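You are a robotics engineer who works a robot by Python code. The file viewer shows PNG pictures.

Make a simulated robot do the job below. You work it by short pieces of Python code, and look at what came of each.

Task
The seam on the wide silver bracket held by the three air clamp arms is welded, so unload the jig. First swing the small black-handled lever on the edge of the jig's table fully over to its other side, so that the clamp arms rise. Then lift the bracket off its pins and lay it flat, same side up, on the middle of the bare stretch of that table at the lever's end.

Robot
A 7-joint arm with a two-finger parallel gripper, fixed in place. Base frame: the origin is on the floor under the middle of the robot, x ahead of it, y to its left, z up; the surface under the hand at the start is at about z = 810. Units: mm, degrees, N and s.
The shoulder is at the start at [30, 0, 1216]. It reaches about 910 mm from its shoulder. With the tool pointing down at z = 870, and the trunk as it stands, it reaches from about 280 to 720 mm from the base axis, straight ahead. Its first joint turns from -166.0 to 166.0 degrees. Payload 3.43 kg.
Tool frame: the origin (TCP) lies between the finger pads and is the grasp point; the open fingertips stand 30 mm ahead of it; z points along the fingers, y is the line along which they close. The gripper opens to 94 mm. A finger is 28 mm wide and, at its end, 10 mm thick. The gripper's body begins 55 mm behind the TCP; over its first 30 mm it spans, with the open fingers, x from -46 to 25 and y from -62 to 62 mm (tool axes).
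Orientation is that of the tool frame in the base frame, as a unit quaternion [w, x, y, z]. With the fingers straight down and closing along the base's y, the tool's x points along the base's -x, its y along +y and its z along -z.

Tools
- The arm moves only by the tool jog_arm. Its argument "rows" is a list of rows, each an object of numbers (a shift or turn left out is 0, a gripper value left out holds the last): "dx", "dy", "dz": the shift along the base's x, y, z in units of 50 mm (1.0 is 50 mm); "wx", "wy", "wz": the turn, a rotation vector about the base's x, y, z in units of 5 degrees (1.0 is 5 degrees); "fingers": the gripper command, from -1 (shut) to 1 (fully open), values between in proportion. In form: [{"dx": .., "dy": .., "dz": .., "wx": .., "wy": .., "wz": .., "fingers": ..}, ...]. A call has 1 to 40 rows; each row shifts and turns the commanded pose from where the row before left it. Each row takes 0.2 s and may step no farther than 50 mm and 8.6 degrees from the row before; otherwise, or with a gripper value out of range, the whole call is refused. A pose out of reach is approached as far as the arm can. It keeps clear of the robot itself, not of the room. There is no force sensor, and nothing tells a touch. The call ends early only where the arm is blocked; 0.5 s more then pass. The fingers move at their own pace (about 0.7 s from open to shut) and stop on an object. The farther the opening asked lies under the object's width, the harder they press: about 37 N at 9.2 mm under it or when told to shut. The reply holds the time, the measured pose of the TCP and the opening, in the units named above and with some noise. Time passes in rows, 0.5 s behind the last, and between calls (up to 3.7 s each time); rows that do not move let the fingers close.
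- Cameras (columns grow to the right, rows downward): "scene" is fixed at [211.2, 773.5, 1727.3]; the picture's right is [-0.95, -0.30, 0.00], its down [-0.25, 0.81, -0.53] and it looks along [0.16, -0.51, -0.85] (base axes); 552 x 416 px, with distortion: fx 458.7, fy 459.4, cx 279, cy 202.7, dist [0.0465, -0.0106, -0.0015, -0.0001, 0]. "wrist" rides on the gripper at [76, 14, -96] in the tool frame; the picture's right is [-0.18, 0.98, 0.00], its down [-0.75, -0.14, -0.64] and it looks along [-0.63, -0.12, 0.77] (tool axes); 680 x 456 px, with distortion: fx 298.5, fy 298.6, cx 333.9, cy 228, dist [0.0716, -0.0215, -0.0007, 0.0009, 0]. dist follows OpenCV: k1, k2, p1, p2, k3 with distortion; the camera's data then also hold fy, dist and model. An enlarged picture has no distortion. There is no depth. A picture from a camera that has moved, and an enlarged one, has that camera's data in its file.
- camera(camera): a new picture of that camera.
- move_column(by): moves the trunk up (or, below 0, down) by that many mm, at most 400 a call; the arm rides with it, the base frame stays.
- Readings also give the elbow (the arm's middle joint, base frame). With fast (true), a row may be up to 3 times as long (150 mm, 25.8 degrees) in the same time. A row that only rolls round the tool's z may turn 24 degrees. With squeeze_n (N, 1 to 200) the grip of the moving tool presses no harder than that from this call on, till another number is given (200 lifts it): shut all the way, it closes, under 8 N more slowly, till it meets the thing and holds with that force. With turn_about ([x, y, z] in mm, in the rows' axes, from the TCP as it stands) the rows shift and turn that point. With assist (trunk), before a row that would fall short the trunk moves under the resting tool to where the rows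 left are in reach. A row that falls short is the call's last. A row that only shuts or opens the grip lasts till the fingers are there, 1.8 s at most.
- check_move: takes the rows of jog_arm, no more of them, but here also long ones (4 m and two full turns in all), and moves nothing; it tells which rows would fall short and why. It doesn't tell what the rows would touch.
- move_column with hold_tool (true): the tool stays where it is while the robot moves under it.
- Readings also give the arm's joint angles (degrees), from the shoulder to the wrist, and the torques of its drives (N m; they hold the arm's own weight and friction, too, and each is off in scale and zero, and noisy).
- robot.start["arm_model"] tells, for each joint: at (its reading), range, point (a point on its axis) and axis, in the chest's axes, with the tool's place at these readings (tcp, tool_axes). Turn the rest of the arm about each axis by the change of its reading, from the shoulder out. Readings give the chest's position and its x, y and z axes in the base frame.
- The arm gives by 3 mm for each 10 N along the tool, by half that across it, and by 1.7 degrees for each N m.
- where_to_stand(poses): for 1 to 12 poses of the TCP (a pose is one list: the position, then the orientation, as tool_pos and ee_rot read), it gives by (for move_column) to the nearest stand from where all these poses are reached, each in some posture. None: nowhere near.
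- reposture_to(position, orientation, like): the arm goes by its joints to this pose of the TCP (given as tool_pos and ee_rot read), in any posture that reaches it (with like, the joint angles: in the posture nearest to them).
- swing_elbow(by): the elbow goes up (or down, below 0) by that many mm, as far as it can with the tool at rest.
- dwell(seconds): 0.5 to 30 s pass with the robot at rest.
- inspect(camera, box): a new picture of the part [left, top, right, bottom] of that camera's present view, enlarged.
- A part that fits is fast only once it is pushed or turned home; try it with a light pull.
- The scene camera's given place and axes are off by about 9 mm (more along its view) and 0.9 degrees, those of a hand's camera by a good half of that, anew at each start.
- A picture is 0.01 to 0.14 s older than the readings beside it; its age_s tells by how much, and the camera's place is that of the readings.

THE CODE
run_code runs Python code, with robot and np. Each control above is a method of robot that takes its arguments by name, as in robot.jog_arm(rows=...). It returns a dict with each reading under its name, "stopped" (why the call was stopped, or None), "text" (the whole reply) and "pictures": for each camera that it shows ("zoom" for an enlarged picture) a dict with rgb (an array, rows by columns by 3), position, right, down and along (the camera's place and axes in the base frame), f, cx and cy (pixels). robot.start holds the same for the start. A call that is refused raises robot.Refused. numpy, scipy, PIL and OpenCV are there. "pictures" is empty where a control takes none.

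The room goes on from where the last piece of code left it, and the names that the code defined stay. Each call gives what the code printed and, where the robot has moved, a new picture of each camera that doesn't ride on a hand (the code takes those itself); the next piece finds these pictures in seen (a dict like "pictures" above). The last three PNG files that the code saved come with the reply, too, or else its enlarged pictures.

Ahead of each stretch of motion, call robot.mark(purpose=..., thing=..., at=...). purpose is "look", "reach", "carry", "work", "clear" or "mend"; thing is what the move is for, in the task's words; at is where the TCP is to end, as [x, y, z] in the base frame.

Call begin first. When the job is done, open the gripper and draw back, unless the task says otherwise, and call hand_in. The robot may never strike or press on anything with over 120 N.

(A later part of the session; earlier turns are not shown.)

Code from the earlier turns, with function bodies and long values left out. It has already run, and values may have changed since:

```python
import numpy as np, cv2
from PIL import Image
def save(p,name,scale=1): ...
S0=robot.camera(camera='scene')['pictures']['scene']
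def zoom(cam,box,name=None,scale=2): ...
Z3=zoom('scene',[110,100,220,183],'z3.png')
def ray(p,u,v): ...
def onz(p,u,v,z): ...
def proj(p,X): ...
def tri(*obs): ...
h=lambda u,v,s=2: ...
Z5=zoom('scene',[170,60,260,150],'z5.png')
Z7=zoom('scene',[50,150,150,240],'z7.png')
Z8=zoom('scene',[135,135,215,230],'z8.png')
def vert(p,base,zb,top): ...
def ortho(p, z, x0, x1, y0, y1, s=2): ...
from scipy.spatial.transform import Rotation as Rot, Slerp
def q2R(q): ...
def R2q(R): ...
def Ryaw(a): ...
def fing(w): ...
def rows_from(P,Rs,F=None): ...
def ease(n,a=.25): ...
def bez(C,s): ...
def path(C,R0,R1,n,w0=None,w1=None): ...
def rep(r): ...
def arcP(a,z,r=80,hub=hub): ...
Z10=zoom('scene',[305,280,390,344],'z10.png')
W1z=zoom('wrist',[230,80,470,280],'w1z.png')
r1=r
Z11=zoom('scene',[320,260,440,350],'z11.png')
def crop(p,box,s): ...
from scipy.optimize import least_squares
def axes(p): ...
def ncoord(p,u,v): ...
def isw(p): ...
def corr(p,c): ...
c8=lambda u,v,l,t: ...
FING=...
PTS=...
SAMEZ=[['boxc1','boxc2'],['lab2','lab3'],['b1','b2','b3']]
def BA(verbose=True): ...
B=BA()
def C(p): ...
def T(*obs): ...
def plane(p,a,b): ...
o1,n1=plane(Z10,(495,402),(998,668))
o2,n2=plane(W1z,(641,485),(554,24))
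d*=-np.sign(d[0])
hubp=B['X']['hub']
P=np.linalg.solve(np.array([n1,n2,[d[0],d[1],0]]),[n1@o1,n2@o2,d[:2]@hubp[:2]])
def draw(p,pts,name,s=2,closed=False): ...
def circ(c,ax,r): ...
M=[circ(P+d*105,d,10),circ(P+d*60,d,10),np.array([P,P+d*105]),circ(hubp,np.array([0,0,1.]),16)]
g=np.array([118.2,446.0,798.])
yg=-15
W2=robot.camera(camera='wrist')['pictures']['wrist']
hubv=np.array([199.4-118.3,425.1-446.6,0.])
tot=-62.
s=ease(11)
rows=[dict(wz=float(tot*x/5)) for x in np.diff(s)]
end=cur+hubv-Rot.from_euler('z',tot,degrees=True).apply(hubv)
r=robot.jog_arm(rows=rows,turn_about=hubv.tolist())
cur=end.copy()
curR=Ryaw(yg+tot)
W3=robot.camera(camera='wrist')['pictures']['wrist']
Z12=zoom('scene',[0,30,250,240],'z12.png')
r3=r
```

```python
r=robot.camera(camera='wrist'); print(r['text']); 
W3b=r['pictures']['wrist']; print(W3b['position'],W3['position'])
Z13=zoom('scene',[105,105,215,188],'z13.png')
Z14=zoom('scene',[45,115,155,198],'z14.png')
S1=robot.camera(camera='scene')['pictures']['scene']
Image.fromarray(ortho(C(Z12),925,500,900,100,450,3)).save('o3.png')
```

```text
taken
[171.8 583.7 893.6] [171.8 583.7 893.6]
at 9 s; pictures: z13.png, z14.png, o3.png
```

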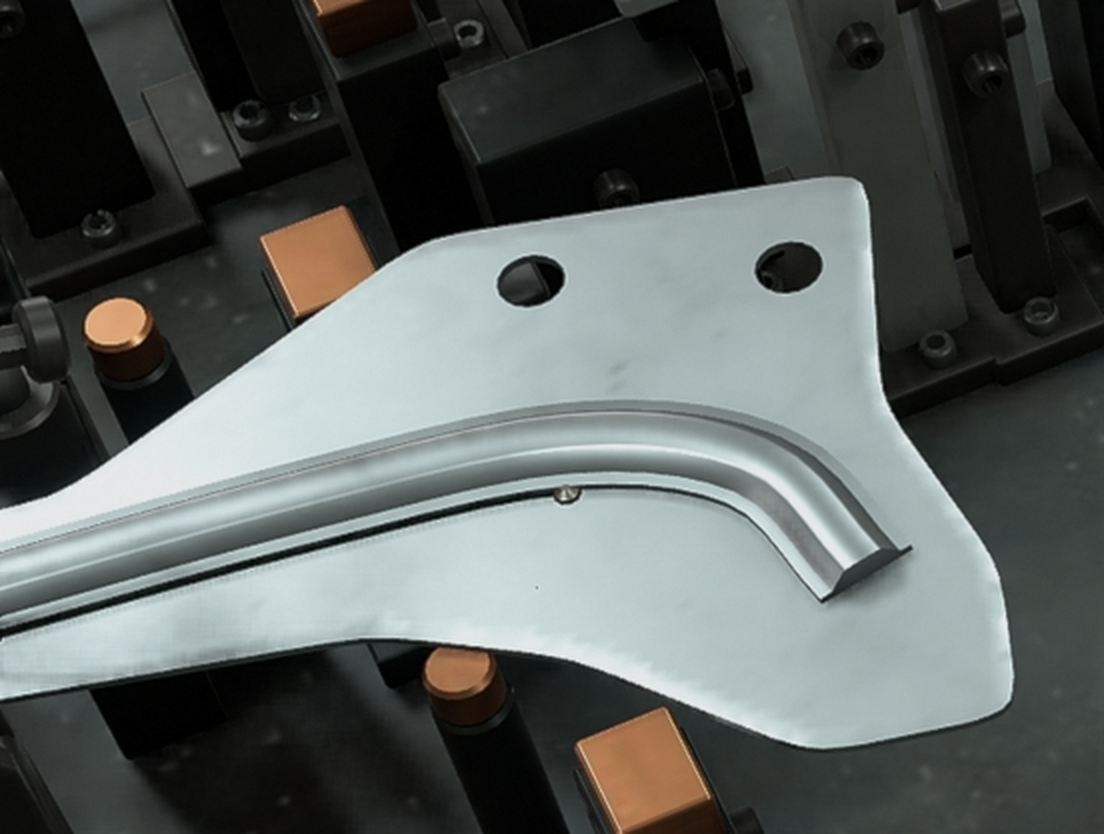

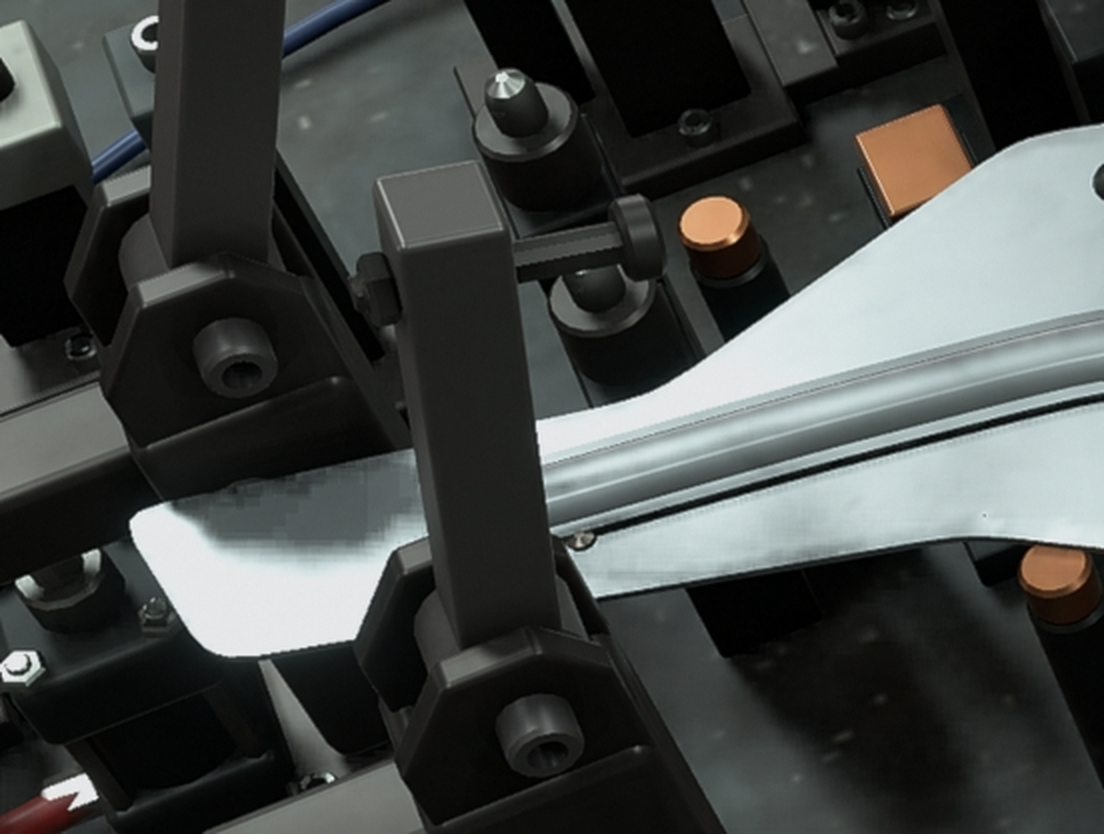

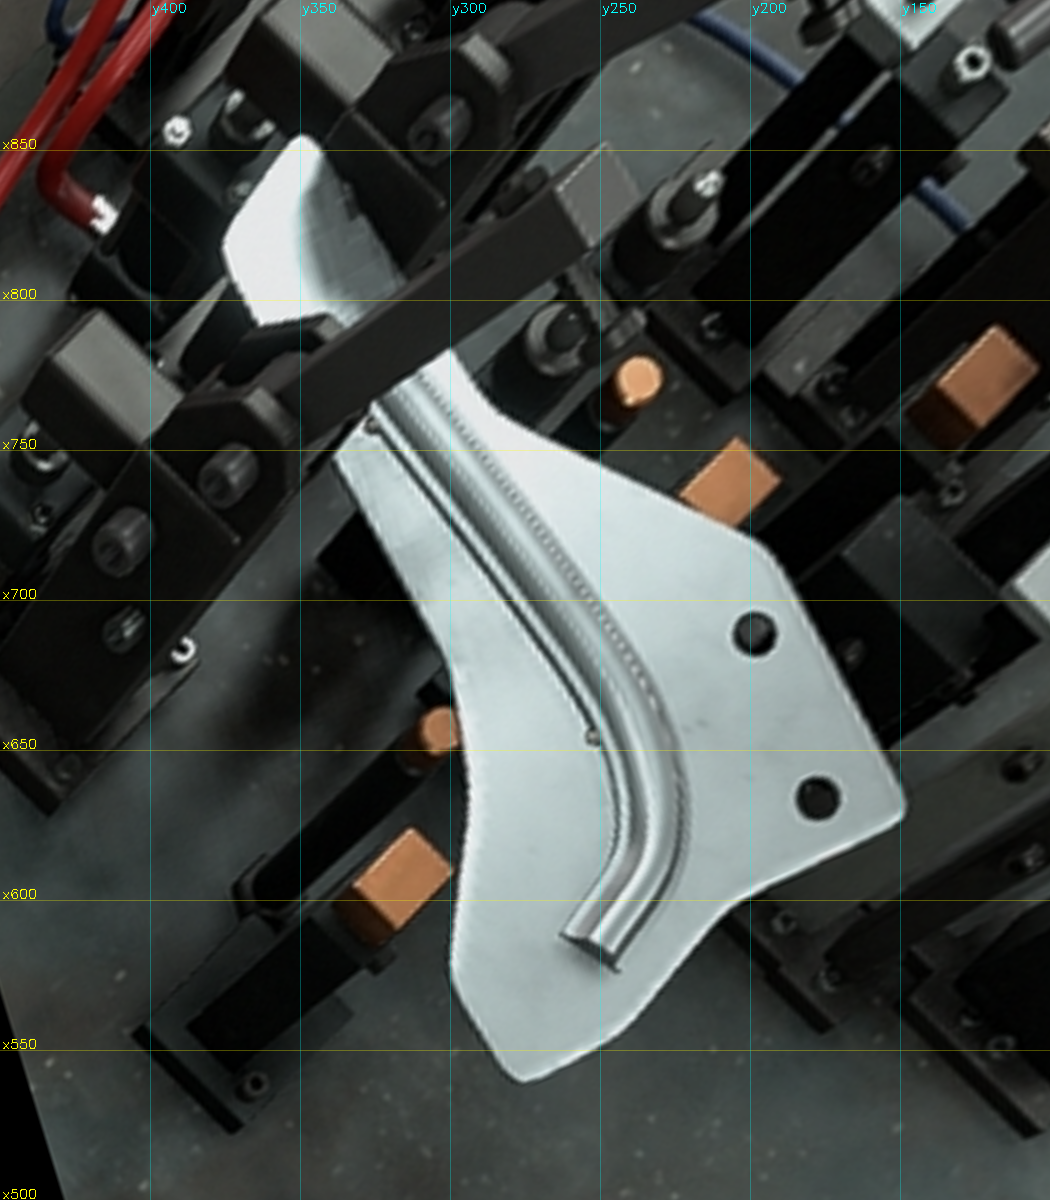

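```python
r=robot.dwell(seconds=0.5); rep(r)
print(np.degrees(2*np.arctan2(r['ee_rot'][1],r['ee_rot'][2])), np.degrees(np.arctan2(r['tool_pos'][1]-425.1,r['tool_pos'][0]-199.4)))
W3b=robot.camera(camera='wrist')['pictures']['wrist']; print(W3b['position'])
Image.fromarray(np.hstack([crop(W2,(280,120,400,300),4),crop(W3,(280,120,400,300),4),crop(W3b,(280,120,400,300),4)])).save('cmp.png')
```

```text
{'stopped': None, 'time': 9.1, 'tool_pos': [176.0, 504.6, 798.0], 'ee_rot': [0.002, 0.616, 0.788, -0.003], 'width': 22.1, 'joint angles': [-77.3, 71.8, -5.0, 84.6, 11.6, 24.4, 141.1], 'joint torques': [2.4, -33.45, -4.09, -11.61, 0.44, -1.64, 1.18], 'elbow': [110.2, 349.0, 1294.2]}
76.03132096803824 106.40124529393592
[171.9 583.8 893.6]
at 9 s; pictures: scene, cmp.png
```

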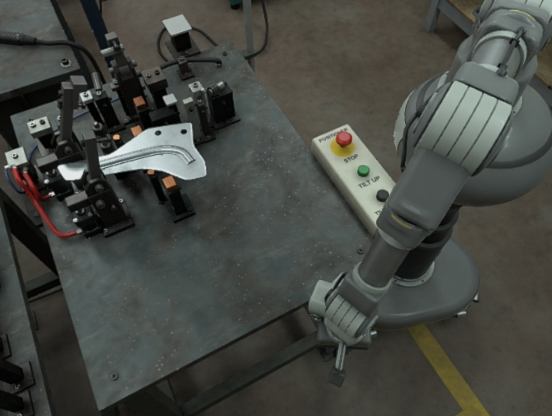

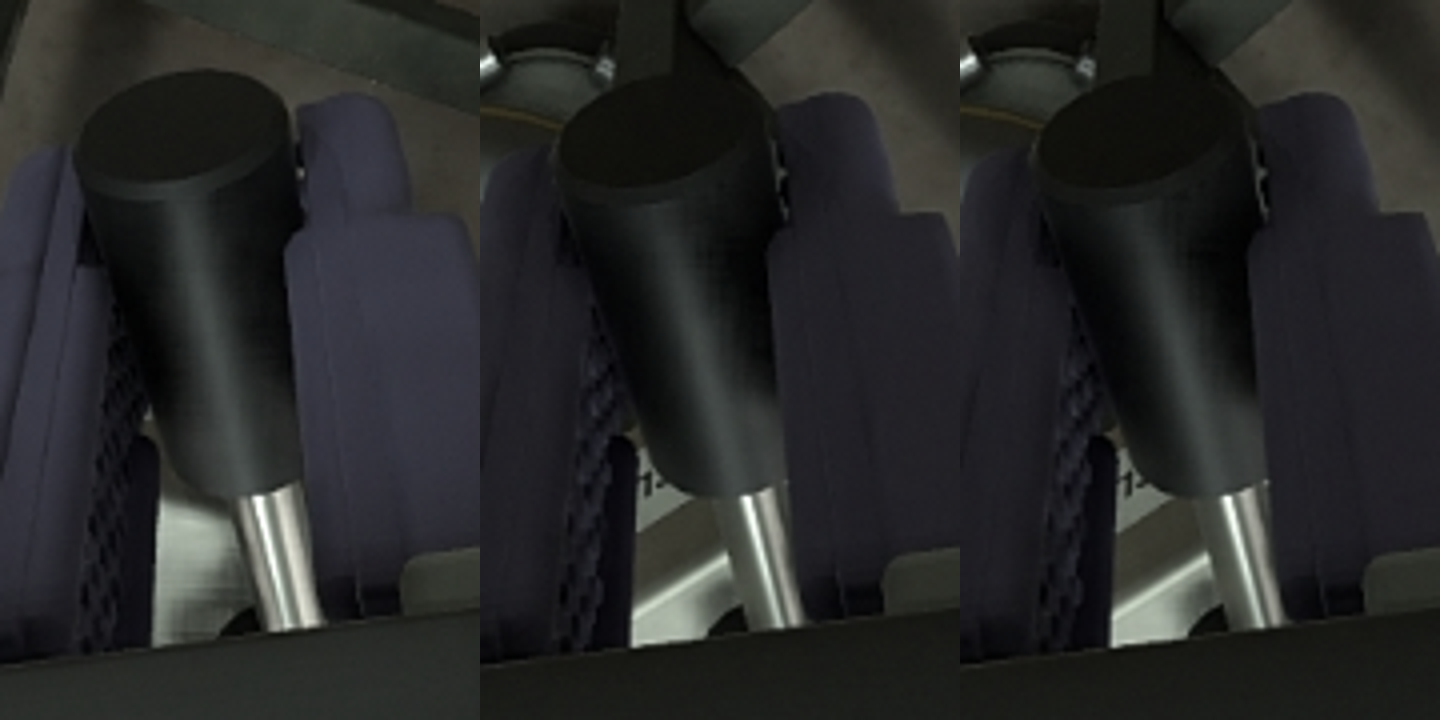

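```python
def onplane(p,u,v,P0,n):
    o,d=ray(C(p),*h(u,v)); n=np.array(n,float); return o+d*((np.array(P0)-o)@n)/(d@n)
U=np.array([np.cos(np.radians(45)),np.sin(np.radians(45)),0]); V=np.array([U[1],-U[0],0])
Z=lambda p,u,v,z: onz(C(p),*h(u,v),z)
post1=Z(Z13,460,672,923); post2=Z(Z13,118,322,923); blk3=Z(Z12,572,284,923)
print(post1,post2,blk3)
print('arm1 pivot',onplane(Z14,500,660,post1,V),'tip',onplane(Z14,440,203,post1,V),'pad',onplane(Z14,645,235,post1,V))
print('arm2 pivot',onplane(Z14,205,275,post2,V),'tip',onplane(Z12,290,220,post2,V),'ext',onplane(Z12,335,200,post2,V))
print('arm3 tip',onplane(Z12,465,28,blk3,U))
OUT=np.array([(303,135),(225,240),(250,315),(335,460),(445,660),(468,780),(452,970),(510,1075),(530,1080),(620,1035),(725,910),(905,815),(900,795),(785,570),(760,542),(505,420),(470,385),(400,270),(325,150)],float)
OUT=np.stack([900-OUT[:,1]/3,450-OUT[:,0]/3],1)
m=cv2.moments(OUT.astype('f4')); print('area',m['m00'],'centroid',m['m10']/m['m00'],m['m01']/m['m00'])
RIB=np.array([(385,365),(500,530),(600,660),(640,740),(652,810),(640,870),(590,950)],float); RIB=np.stack([900-RIB[:,1]/3,450-RIB[:,0]/3],1)
L=np.linalg.norm(np.diff(RIB,axis=0),axis=1); print('rib',L.sum(),((RIB[1:]+RIB[:-1])/2*L[:,None]).sum(0)/L.sum())
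Z15=zoom('scene',[280,250,420,400],'z15.png')
Z16=zoom('scene',[160,135,205,170],'z16.png')
Image.fromarray(crop(S0,(250,0,400,120),7)).save('s0c.png')
```

```text
[656.5 302.6 923. ] [774.1 235.9 923. ] [775.  121.4 923. ]
arm1 pivot [733.2 379.3 962.5] tip [ 710.4  356.4 1086.3] pad [ 689.2  335.3 1060.5]
arm2 pivot [845.4 307.3 961.2] tip [ 803.6  265.5 1098.8] ext [ 787.2  249.1 1101.4]
arm3 tip [ 834.5   62.  1050.2]
area 27537.499221801758 centroid 682.6763561225947 262.2727857919888
rib 227.04197882722838 [683.5 265. ]
at 9 s; pictures: z15.png, z16.png, s0c.png
```

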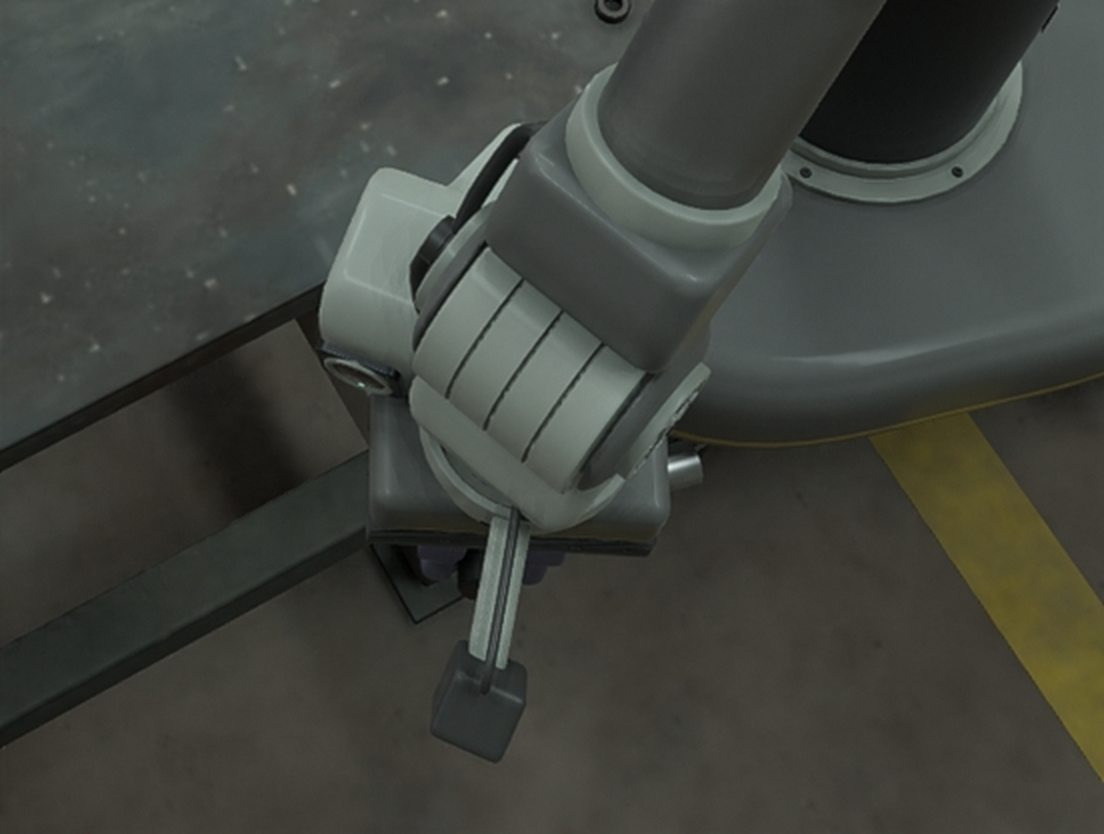

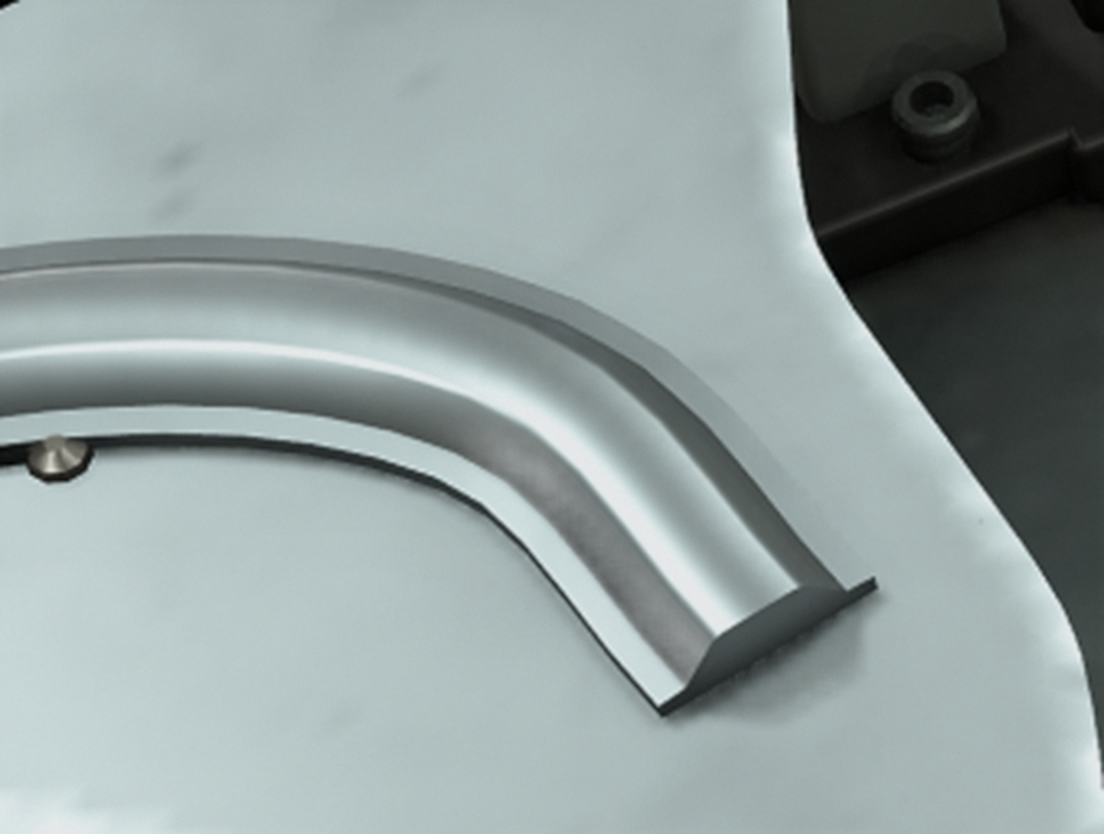

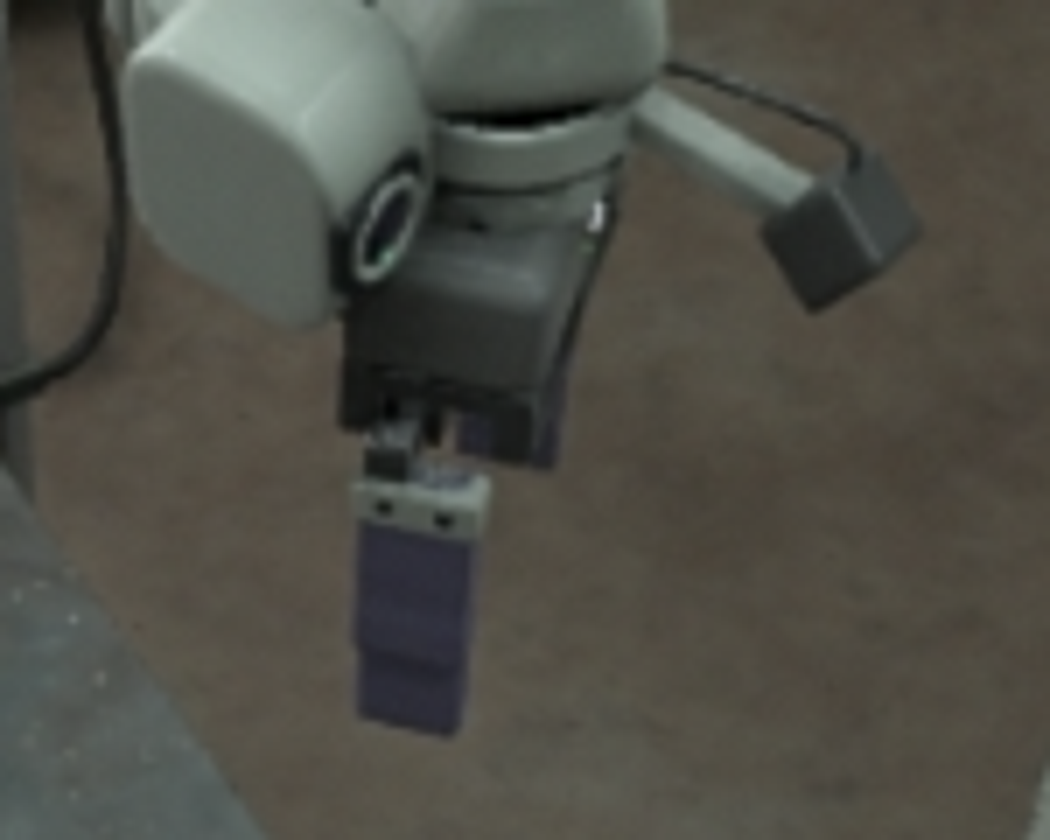

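```python
print('holes before/after',Z(Z3,738,318,925),Z(Z13,789,267,925),Z(Z3,481,331,925),Z(Z13,531,281,925))
print('pins',Z(Z14,598,302,923),Z(Z14,523,123,923))
zt=807
for n,(u,v) in dict(c0=(775,520),c1=(197,822),c2=(20,232),c3=(462,86)).items(): print(n,Z(S0,u,v,zt))
c0=Z(S0,775,520,zt)
for n,a in dict(cu1=(Z8,545,777),cu2=(Z8,735,695),tw1=(Z7,603,818),tw1b=(Z7,874,703),pl=(Z5,790,563),pl2=(Z5,558,735)).items():
    X=Z(*a,zt); print(n,X,(X-c0)@U,(X-c0)@V)
G=np.array([678,256,956.]); yG=-142
PRE=np.array([655,238,1030.])
rowsA=[dict(fingers=fing(44))]+path([cur,cur+[0,0,240],[470,215,1075],PRE],curR,Ryaw(yG),20)
print(max(np.linalg.norm([r.get('dx',0),r.get('dy',0),r.get('dz',0)]) for r in rowsA))
D=np.array([445,417,840.])
way=[PRE,G,G+[0,0,15],G+[-130,-80,50],D+[0,0,60],D]
ys=[yG,yG,yG,yG,yG+22,yG+22]
print(robot.check_move(rows=rowsA+rows_from(way,[Ryaw(a) for a in ys]))['text'])
print(robot.where_to_stand(poses=[list(p)+R2q(Ryaw(a)) for p,a in zip(way,ys)])['text'])
```

```text
holes before/after [633.3 178.2 925. ] [633.3 177.9 925. ] [688.  198.9 925. ] [688.  198.9 925. ]
pins [787.8 265.  923. ] [830.2 222.6 923. ]
c0 [117.9 299.2 807. ]
c1 [573.8 756.1 807. ]
c2 [1157.8  177.1  807. ]
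c3 [ 698.3 -273.9  807. ]
cu1 [604.8 352.4 807. ] 381.84676472612387 306.6653791353588
cu2 [566.6 314.5 807. ] 328.0731155449442 306.4854766512311
tw1 [736.7 432.9 807. ] 532.043623883677 342.99944831654705
tw1b [687.8 384.3 807. ] 463.14913060554255 342.80963539140464
pl [564.6  11.2 807. ] 112.22470144674531 519.5067380443608
pl2 [605.1  90.2 807. ] 196.6044788518941 492.28351159579586
0.8298553016961046
every row is in reach
by: None
at 9 s; pictures: scene
```

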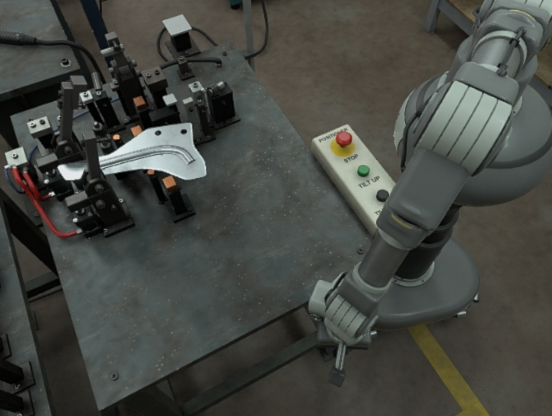

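```python
AM=robot.start['arm_model']
def fk(q,chest=np.array([0.1,0.3,1215.3])):
    R=np.eye(3);t=np.zeros(3);pts=[]
    for i in range(7):
        a=np.array(AM['axis'][i]);a=a/np.linalg.norm(a);p=np.array(AM['point'][i])
        pts.append(R@p+t+chest)
        Ri=Rot.from_rotvec(a*np.radians(q[i]-AM['at'][i])).as_matrix()
        t=t+R@(p-Ri@p);R=R@Ri
    return R@np.array(AM['tcp'])+t+chest,Rot.from_matrix(R@np.array(AM['tool_axes']).T),np.array(pts)
print(fk(r['joint angles'])[0],r['tool_pos'])
for j4 in (2,5,10,15,20,25,30,40):
    pts=fk([0,40,0,j4,0,0,0])[2]; print(j4,np.linalg.norm(pts[5]-pts[1]))
def ik(p,R,q0):
    lo,hi=np.array(AM['range']).T
    def f(q):
        a,b,_=fk(q); return np.r_[a-p,(b*R.inv()).as_rotvec(degrees=True)*5,(q-q0)*.002]
    s=least_squares(f,np.clip(q0,lo+.1,hi-.1),bounds=(lo,hi)); return s.x,np.linalg.norm(s.fun[:6])
q=np.array([-22,70,0,40,0,70,160.])
for p,a in zip(way,ys):
    q,e=ik(p,Ryaw(a),q); print(p,q,round(e,2), robot.where_to_stand(poses=[list(map(float,p))+R2q(Ryaw(a))])['text'])
```

```text
[176.7 505.4 797. ] [176.0, 504.6, 798.0]
2 701.1595265863976
5 702.5665930797256
10 703.8430615963075
15 703.7818329142376
20 702.3830241367431
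25 699.6493106151239
30 695.5859211228232
40 683.5037353568762
[ 655.  238. 1030.] [-21.1  65.1  -0.7  48.5   0.7  66.4 162.5] 0.0 by: None
[678. 256. 956.] [-21.7  81.9  -0.7  26.1   0.8  72.  163.4] 0.0 by: None
[678. 256. 971.] [-21.7  80.1  -0.7  27.4   0.8  72.5 163.3] 0.0 by: None
[ 548.  176. 1006.] [-19.1  47.4  -0.5  90.3   0.6  42.3 160.3] 0.0 by: 0.0
[445. 417. 900.] [-43.7  64.4   2.3  75.9  -3.2  39.8 167.2] 0.0 by: -100.0
[445. 417. 840.] [-43.9  72.    2.1  71.4  -3.4  36.6 167.2] 0.0 by: -100.0
at 9 s; pictures: scene
```

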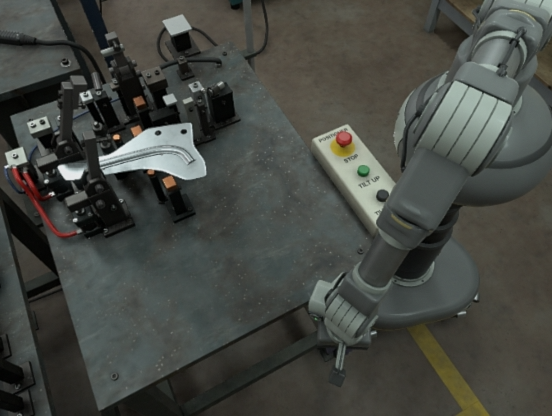

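```python
up=cur+np.array([0,0,95.])
rows=[dict(fingers=fing(44))]+path([cur,up],curR,curR,4)
robot.mark(purpose='clear',thing='black-handled lever',at=up.tolist())
r=robot.jog_arm(rows=rows); rep(r)
cur=up.copy(); r4=r
W4=robot.camera(camera='wrist')['pictures']['wrist']
W4z=zoom('wrist',[220,70,470,290],'w4z.png')
Z17=zoom('scene',[290,275,400,375],'z17.png')
```

```text
{'stopped': None, 'time': 11.0, 'tool_pos': [178.0, 506.2, 895.4], 'ee_rot': [-0.001, 0.623, 0.782, 0.0], 'width': 44.0, 'joint angles': [-78.5, 58.8, -6.9, 92.0, 12.3, 29.8, 141.3], 'joint torques': [0.05, -28.51, -0.64, -6.94, 0.02, 0.0, -0.04], 'elbow': [98.5, 323.8, 1373.9]}
at 11 s; pictures: scene, w4z.png, z17.png
```

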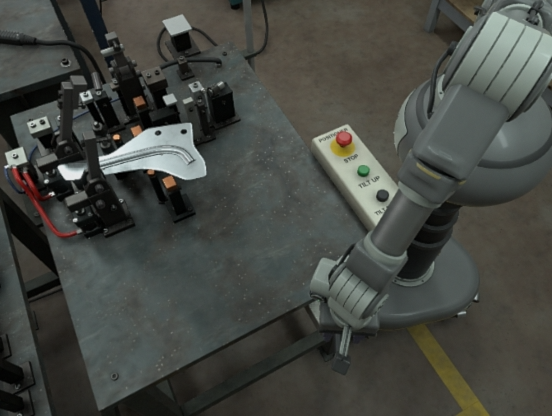

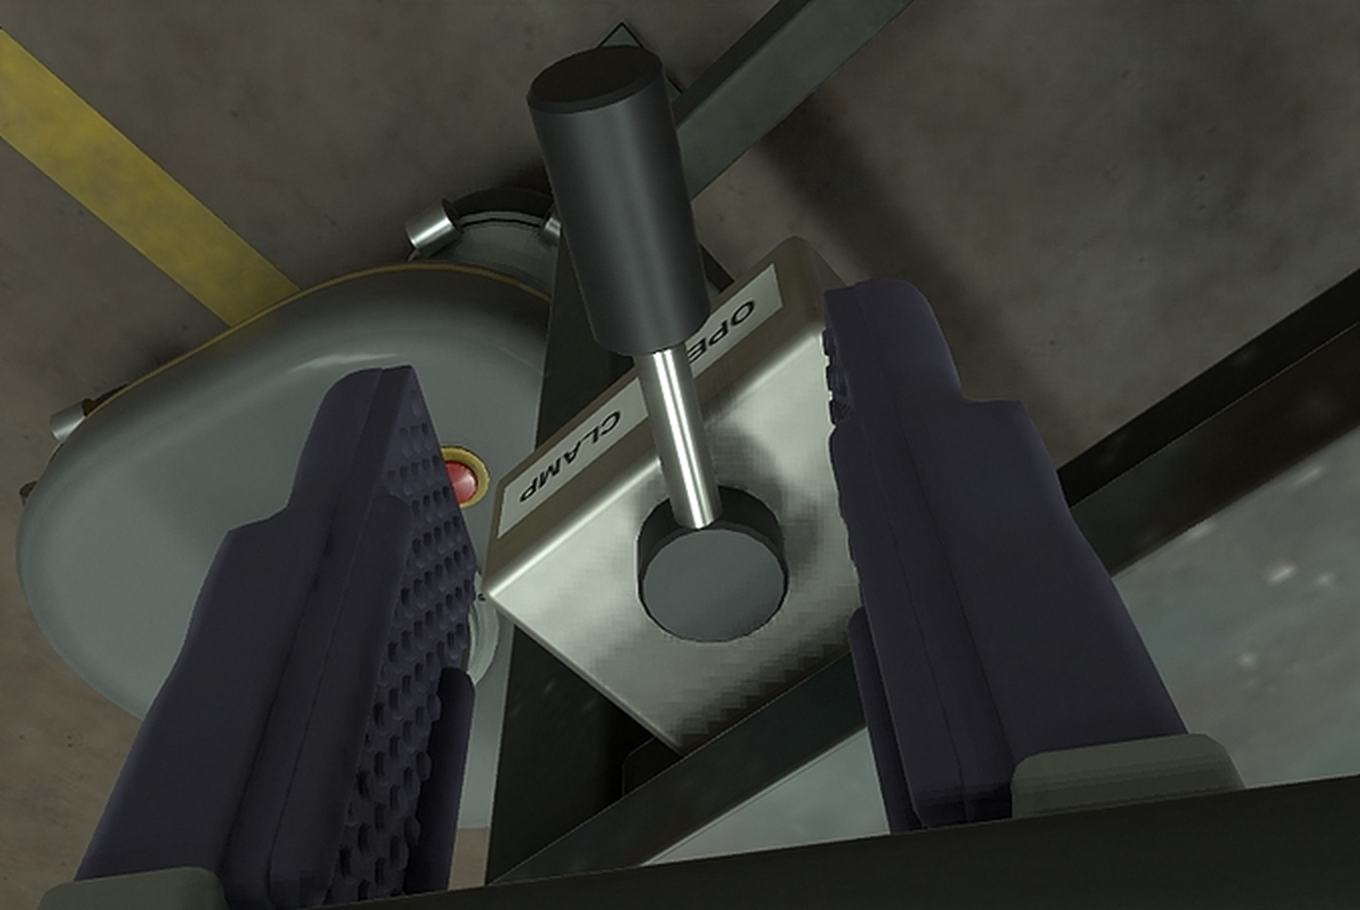

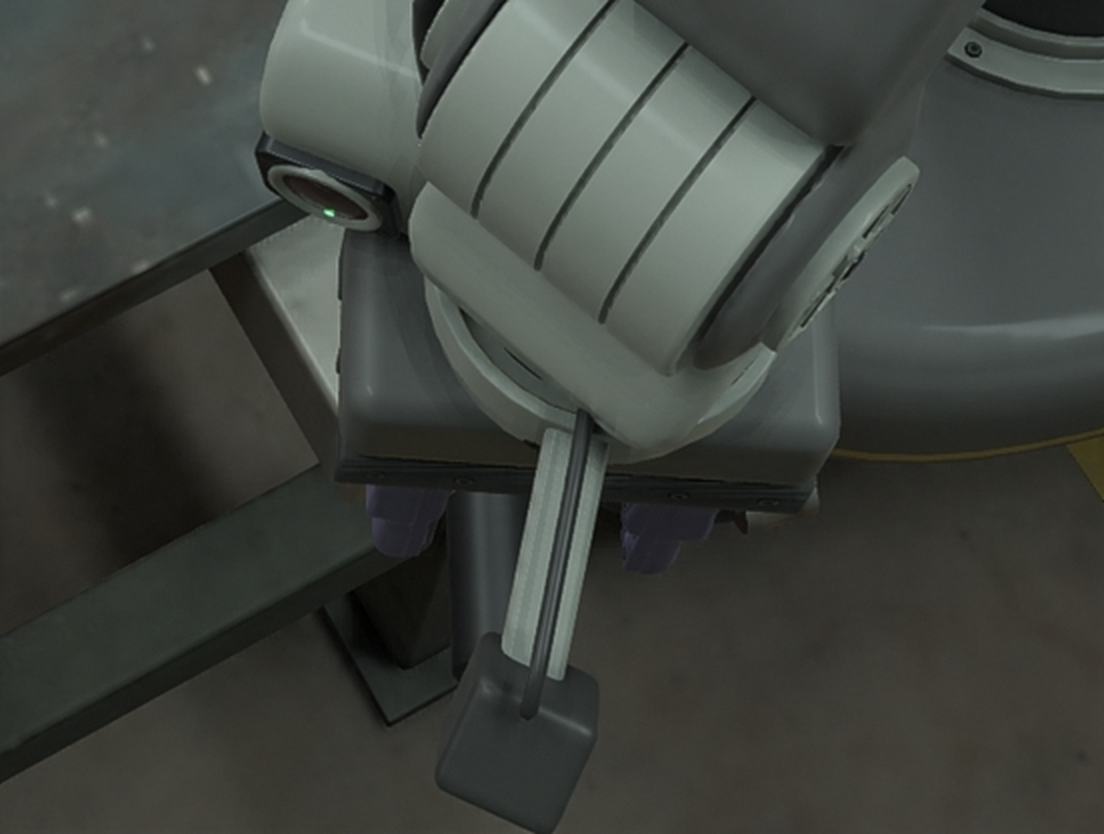

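```python
PTS['hub'].append((W4z,714,585)); PTS['boxc1'].append((W4z,491,596)); PTS['lab1'].append((W4z,774,263)); PTS['lab2'].append((W4z,782,307)); PTS['lab3'].append((W4z,498,539))
PTS['lab4']=[(W1z,503,270),(W4z,504,487)]
SAMEZ.append(['lab1','lab4'])
FING+= [(ncoord(W4z,*h(411,365)),1,-1,44.),(ncoord(W4z,*h(823,291)),1,1,44.)]
B=BA()
e=Z(W4z,596,78,B['X']['hend'][2]); hb=B['X']['hub']; bx=B['X']['boxc2']-B['X']['boxc1']
print('lever now',np.degrees(np.arctan2(*(e-hb)[1::-1])),'before',np.degrees(np.arctan2(*(B['X']['hend']-hb)[1::-1])),'normal',np.degrees(np.arctan2(bx[1],bx[0]))+90)
def TT(p,u,v,r):
    return None
# LED of the wrist housing in tool frame
def tooltri(obs):
    A=np.zeros((3,3));b=np.zeros(3)
    for p,u,v,rr in obs:
        o,d=ray(C(p),u,v);R=q2R(rr['ee_rot']).inv();o=R.apply(o-np.array(rr['tool_pos']));d=R.apply(d)
        M=np.eye(3)-np.outer(d,d);A+=M;b+=M@o
    return np.linalg.solve(A,b)
print('LED',tooltri([(S0,250+385/7,258/7,robot.start),(Z11,*h(508,463),r1),(Z15,*h(361,385),r3),(Z17,*h(329,212),r4)]))
```

```text
cost 8.843637472191805 cs [-1.52  1.34 -8.35  0.05  0.25 -0.35] cw [-0.4   3.12  1.98 -0.1  -0.2   0.01] f [13.72  0.62 30.12]
maxres 1.192758520369725
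hub [199.2 425.  780.1] [0.8 1.  2. ]
hend [ 97.9 452.4 788.5] [1.1 1.1 4.1]
boxc1 [150.1 407.5 763.1] [0.8 1.  2. ]
boxc2 [216.6 474.  763.1] [1.  0.9 2. ]
lab1 [210.9 473.2 726.8] [0.9 0.9 2.2]
lab2 [210.9 473.1 748.4] [0.9 0.9 2.1]
lab3 [151.  412.8 748.5] [0.8 1.  2.1]
tcorner [116.2 297.3 807.6] [1.7 4.2 4.8]
estopb [ 73.6 119.4 261.7] [ 3.9 18.1 39.8]
tiltdown [160.9 172.3 864.7] [2.9 7.  4.1]
ribc [574.1 246.3 927.5] [2.1 1.5 2.8]
plc [563.7  12.3 815.5] [3.3 2.7 4.9]
b1 [594.1  32.3 822. ] [3.1 2.4 4.2]
b2 [619.4  96.3 821.9] [3.1 2.1 4.1]
b3 [640.6 114.  822. ] [3.2 2.  4.1]
blk [581.3   7.3 905.2] [3.6 2.5 4.2]
sets [618.7  29.9 935.7] [3.6 2.2 3.7]
estop [279.6  51.7 883.3] [ 2.   4.2 11.3]
lab4 [150.8 413.  726.8] [0.9 1.1 2.2]
lever now 104.87363264618931 before 164.86677205442476 normal 134.97035850018125
LED [ -12.    53.9 -109.8]
at 11 s; pictures: none, as the robot has not moved
```

```python
def seg(a,b,n=15): return np.linspace(a,b,n)
OBS={'arm1':(seg([733,379,962],[710,356,1090]),15),'pad1':(seg([715,361,1064],[687,333,1060]),10),
     'arm2':(seg([845,307,961],[803,265,1100]),15),'ext2':(seg([800,262,1040],[780,242,1100]),20),'pad2':(seg([820,282,1050],[786,248,1040]),10),
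     'tw1':(seg([733,379,820],[733,379,965]),35),'tw2':(seg([845,307,820],[845,307,965]),35),'arm3':(seg([845,51,960],[825,71,1060]),40)}
def boxpts(x,y,z,n=5): return np.array(np.meshgrid(np.linspace(*x,n),np.linspace(*y,n),np.linspace(*z,n))).reshape(3,-1).T
HAND=np.vstack([boxpts((-46,25),(-62,62),(-115,-55),7),boxpts((62,108),(-4,34),(-130,-86)),seg([25,5,-130],[85,15,-115]),boxpts((-95,-10),(-45,90),(-190,-85),7),boxpts((-55,55),(-55,55),(-260,-120)),boxpts((-14,14),(-45,45),(-55,30))])
def clear(p,R):
    H=R.apply(HAND)+p
    return {k:round(float(np.linalg.norm(H[:,None]-o[None],axis=2).min()-rad)) for k,(o,rad) in OBS.items()}
def simrows(rows,p,R):
    out=[]
    for r_ in rows:
        p=p+50*np.array([r_.get('dx',0),r_.get('dy',0),r_.get('dz',0)]);R=Rot.from_rotvec(5*np.array([r_.get('wx',0),r_.get('wy',0),r_.get('wz',0)]),degrees=True)*R;out.append((p,R))
    return out
def minclear(rows,p,R):
    cs=[clear(a,b) for a,b in simrows(rows,p,R)]; return {k:min(c[k] for c in cs) for k in OBS}
PRE=np.array([660,242,1015.])
rows=path([cur,cur+[60,-60,110],[530,170,1070],PRE],curR,Ryaw(yG),17)
print(minclear(rows,cur,curR),clear(PRE,Ryaw(yG)),clear(G,Ryaw(yG)))
print(max(np.linalg.norm([r.get('dx',0),r.get('dy',0),r.get('dz',0)]) for r in rows))
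t=robot.check_move(rows=rows)['text']; print(t)
if 'every row' in t and min(minclear(rows,cur,curR).values())>15:
    robot.mark(purpose='reach',thing='wide silver bracket',at=G.tolist())
    r=robot.jog_arm(rows=rows); rep(r); r5=r
    cur=PRE.copy(); curR=Ryaw(yG)
    W5=robot.camera(camera='wrist')['pictures']['wrist']; save(W5,'w5.png',2)
    W5z=zoom('wrist',[200,40,480,290],'w5z.png')
    Z18=zoom('scene',[30,10,260,220],'z18.png')
```

```text
{'arm1': 39, 'pad1': 44, 'arm2': 26, 'ext2': 20, 'pad2': 59, 'tw1': 96, 'tw2': 124, 'arm3': 116} {'arm1': 41, 'pad1': 44, 'arm2': 26, 'ext2': 20, 'pad2': 59, 'tw1': 96, 'tw2': 124, 'arm3': 116} {'arm1': 20, 'pad1': 6, 'arm2': 20, 'ext2': 8, 'pad2': 25, 'tw1': 63, 'tw2': 64, 'arm3': 107}
0.8691513544738126
every row is in reach
{'stopped': None, 'time': 14.9, 'tool_pos': [659.1, 240.9, 1015.5], 'ee_rot': [0.0, 0.946, 0.324, -0.004], 'width': 44.0, 'joint angles': [-29.5, 69.5, -23.8, 45.0, 23.8, 69.3, 153.8], 'joint torques': [-1.01, -34.08, -1.93, -9.52, 0.14, -0.01, -0.03], 'elbow': [346.1, 159.2, 1308.9]}
at 15 s; pictures: scene, w5.png, w5z.png, z18.png
```

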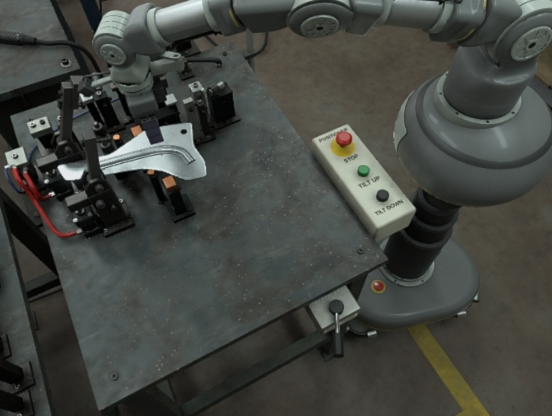

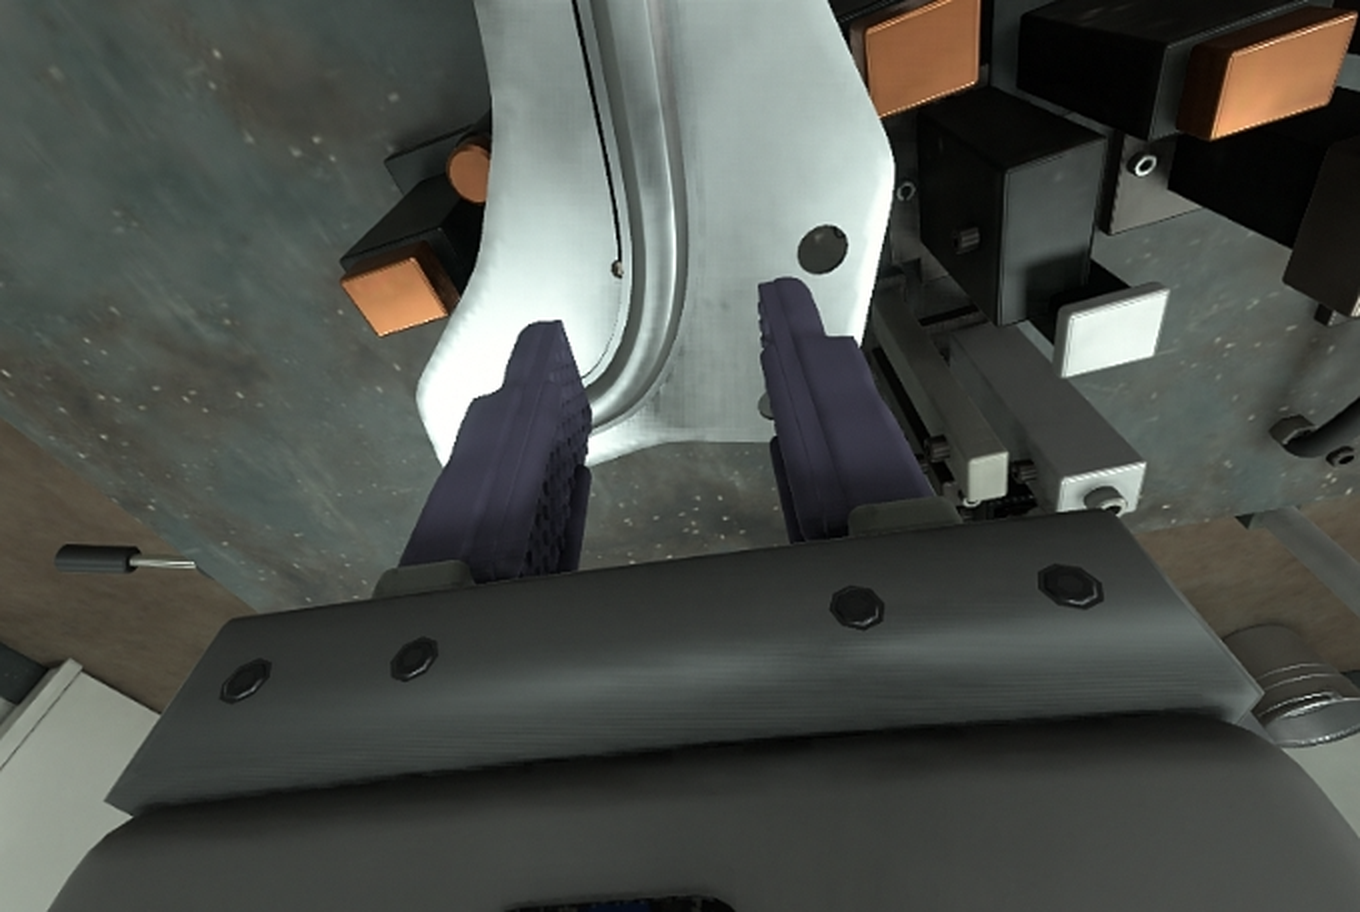

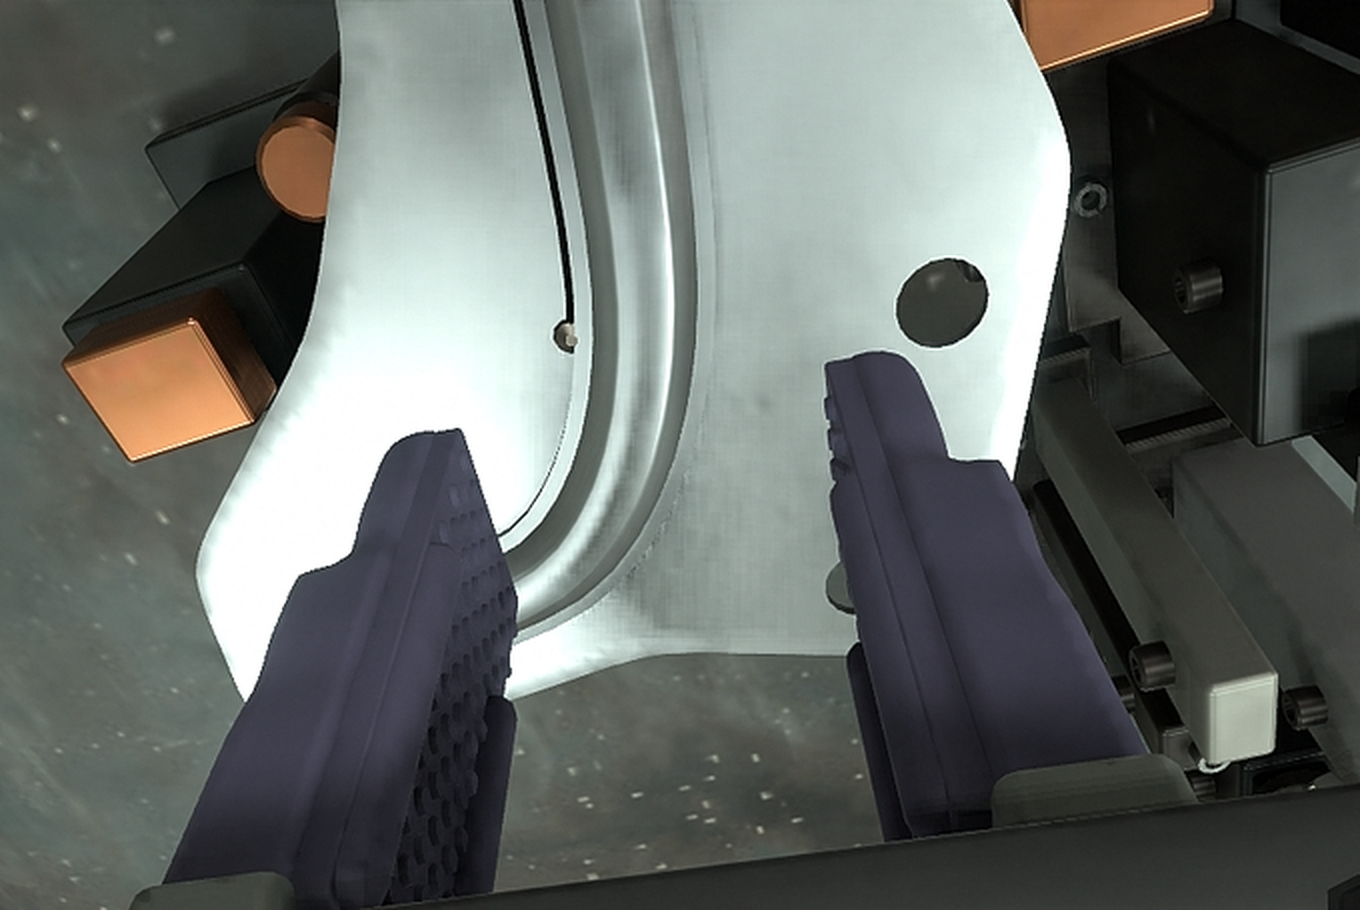

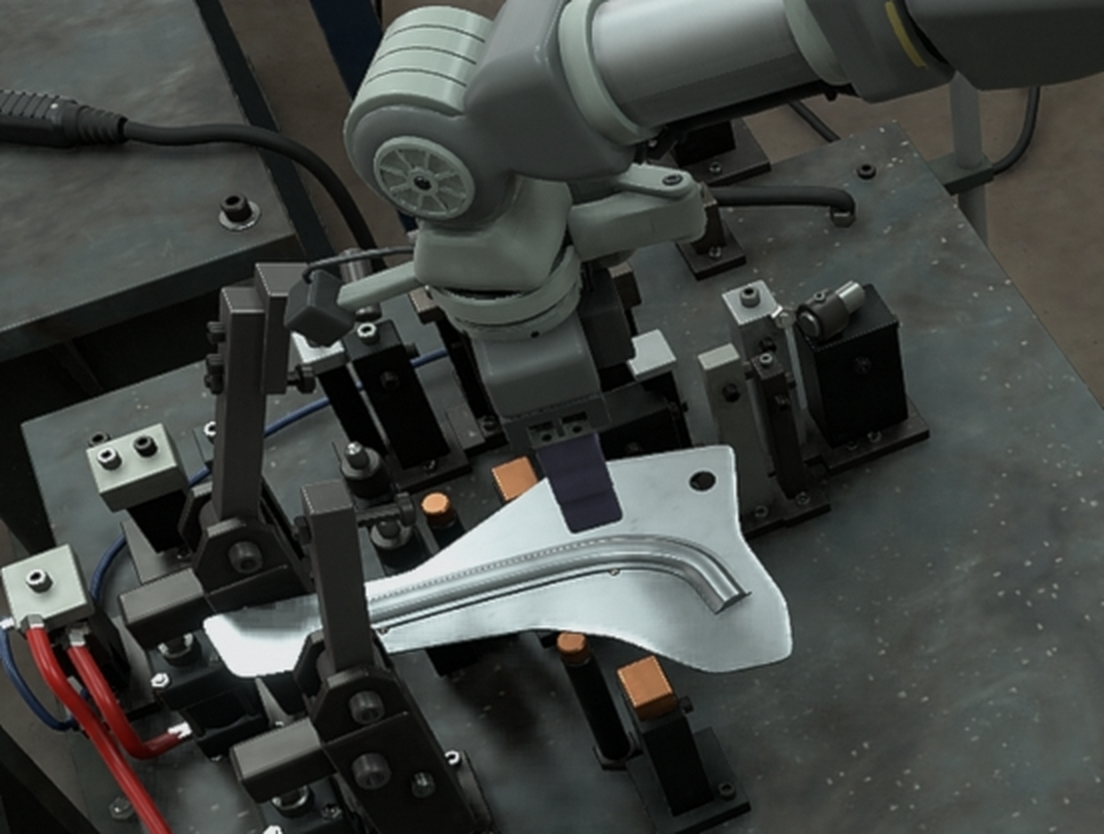

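```python
W5a=zoom('wrist',[270,40,390,160],'w5a.png')
W5b=zoom('wrist',[410,0,680,270],'w5b.png')
Z19=zoom('scene',[125,85,185,135],'z19.png')
```

```text
at 15 s; pictures: w5a.png, w5b.png, z19.png
```

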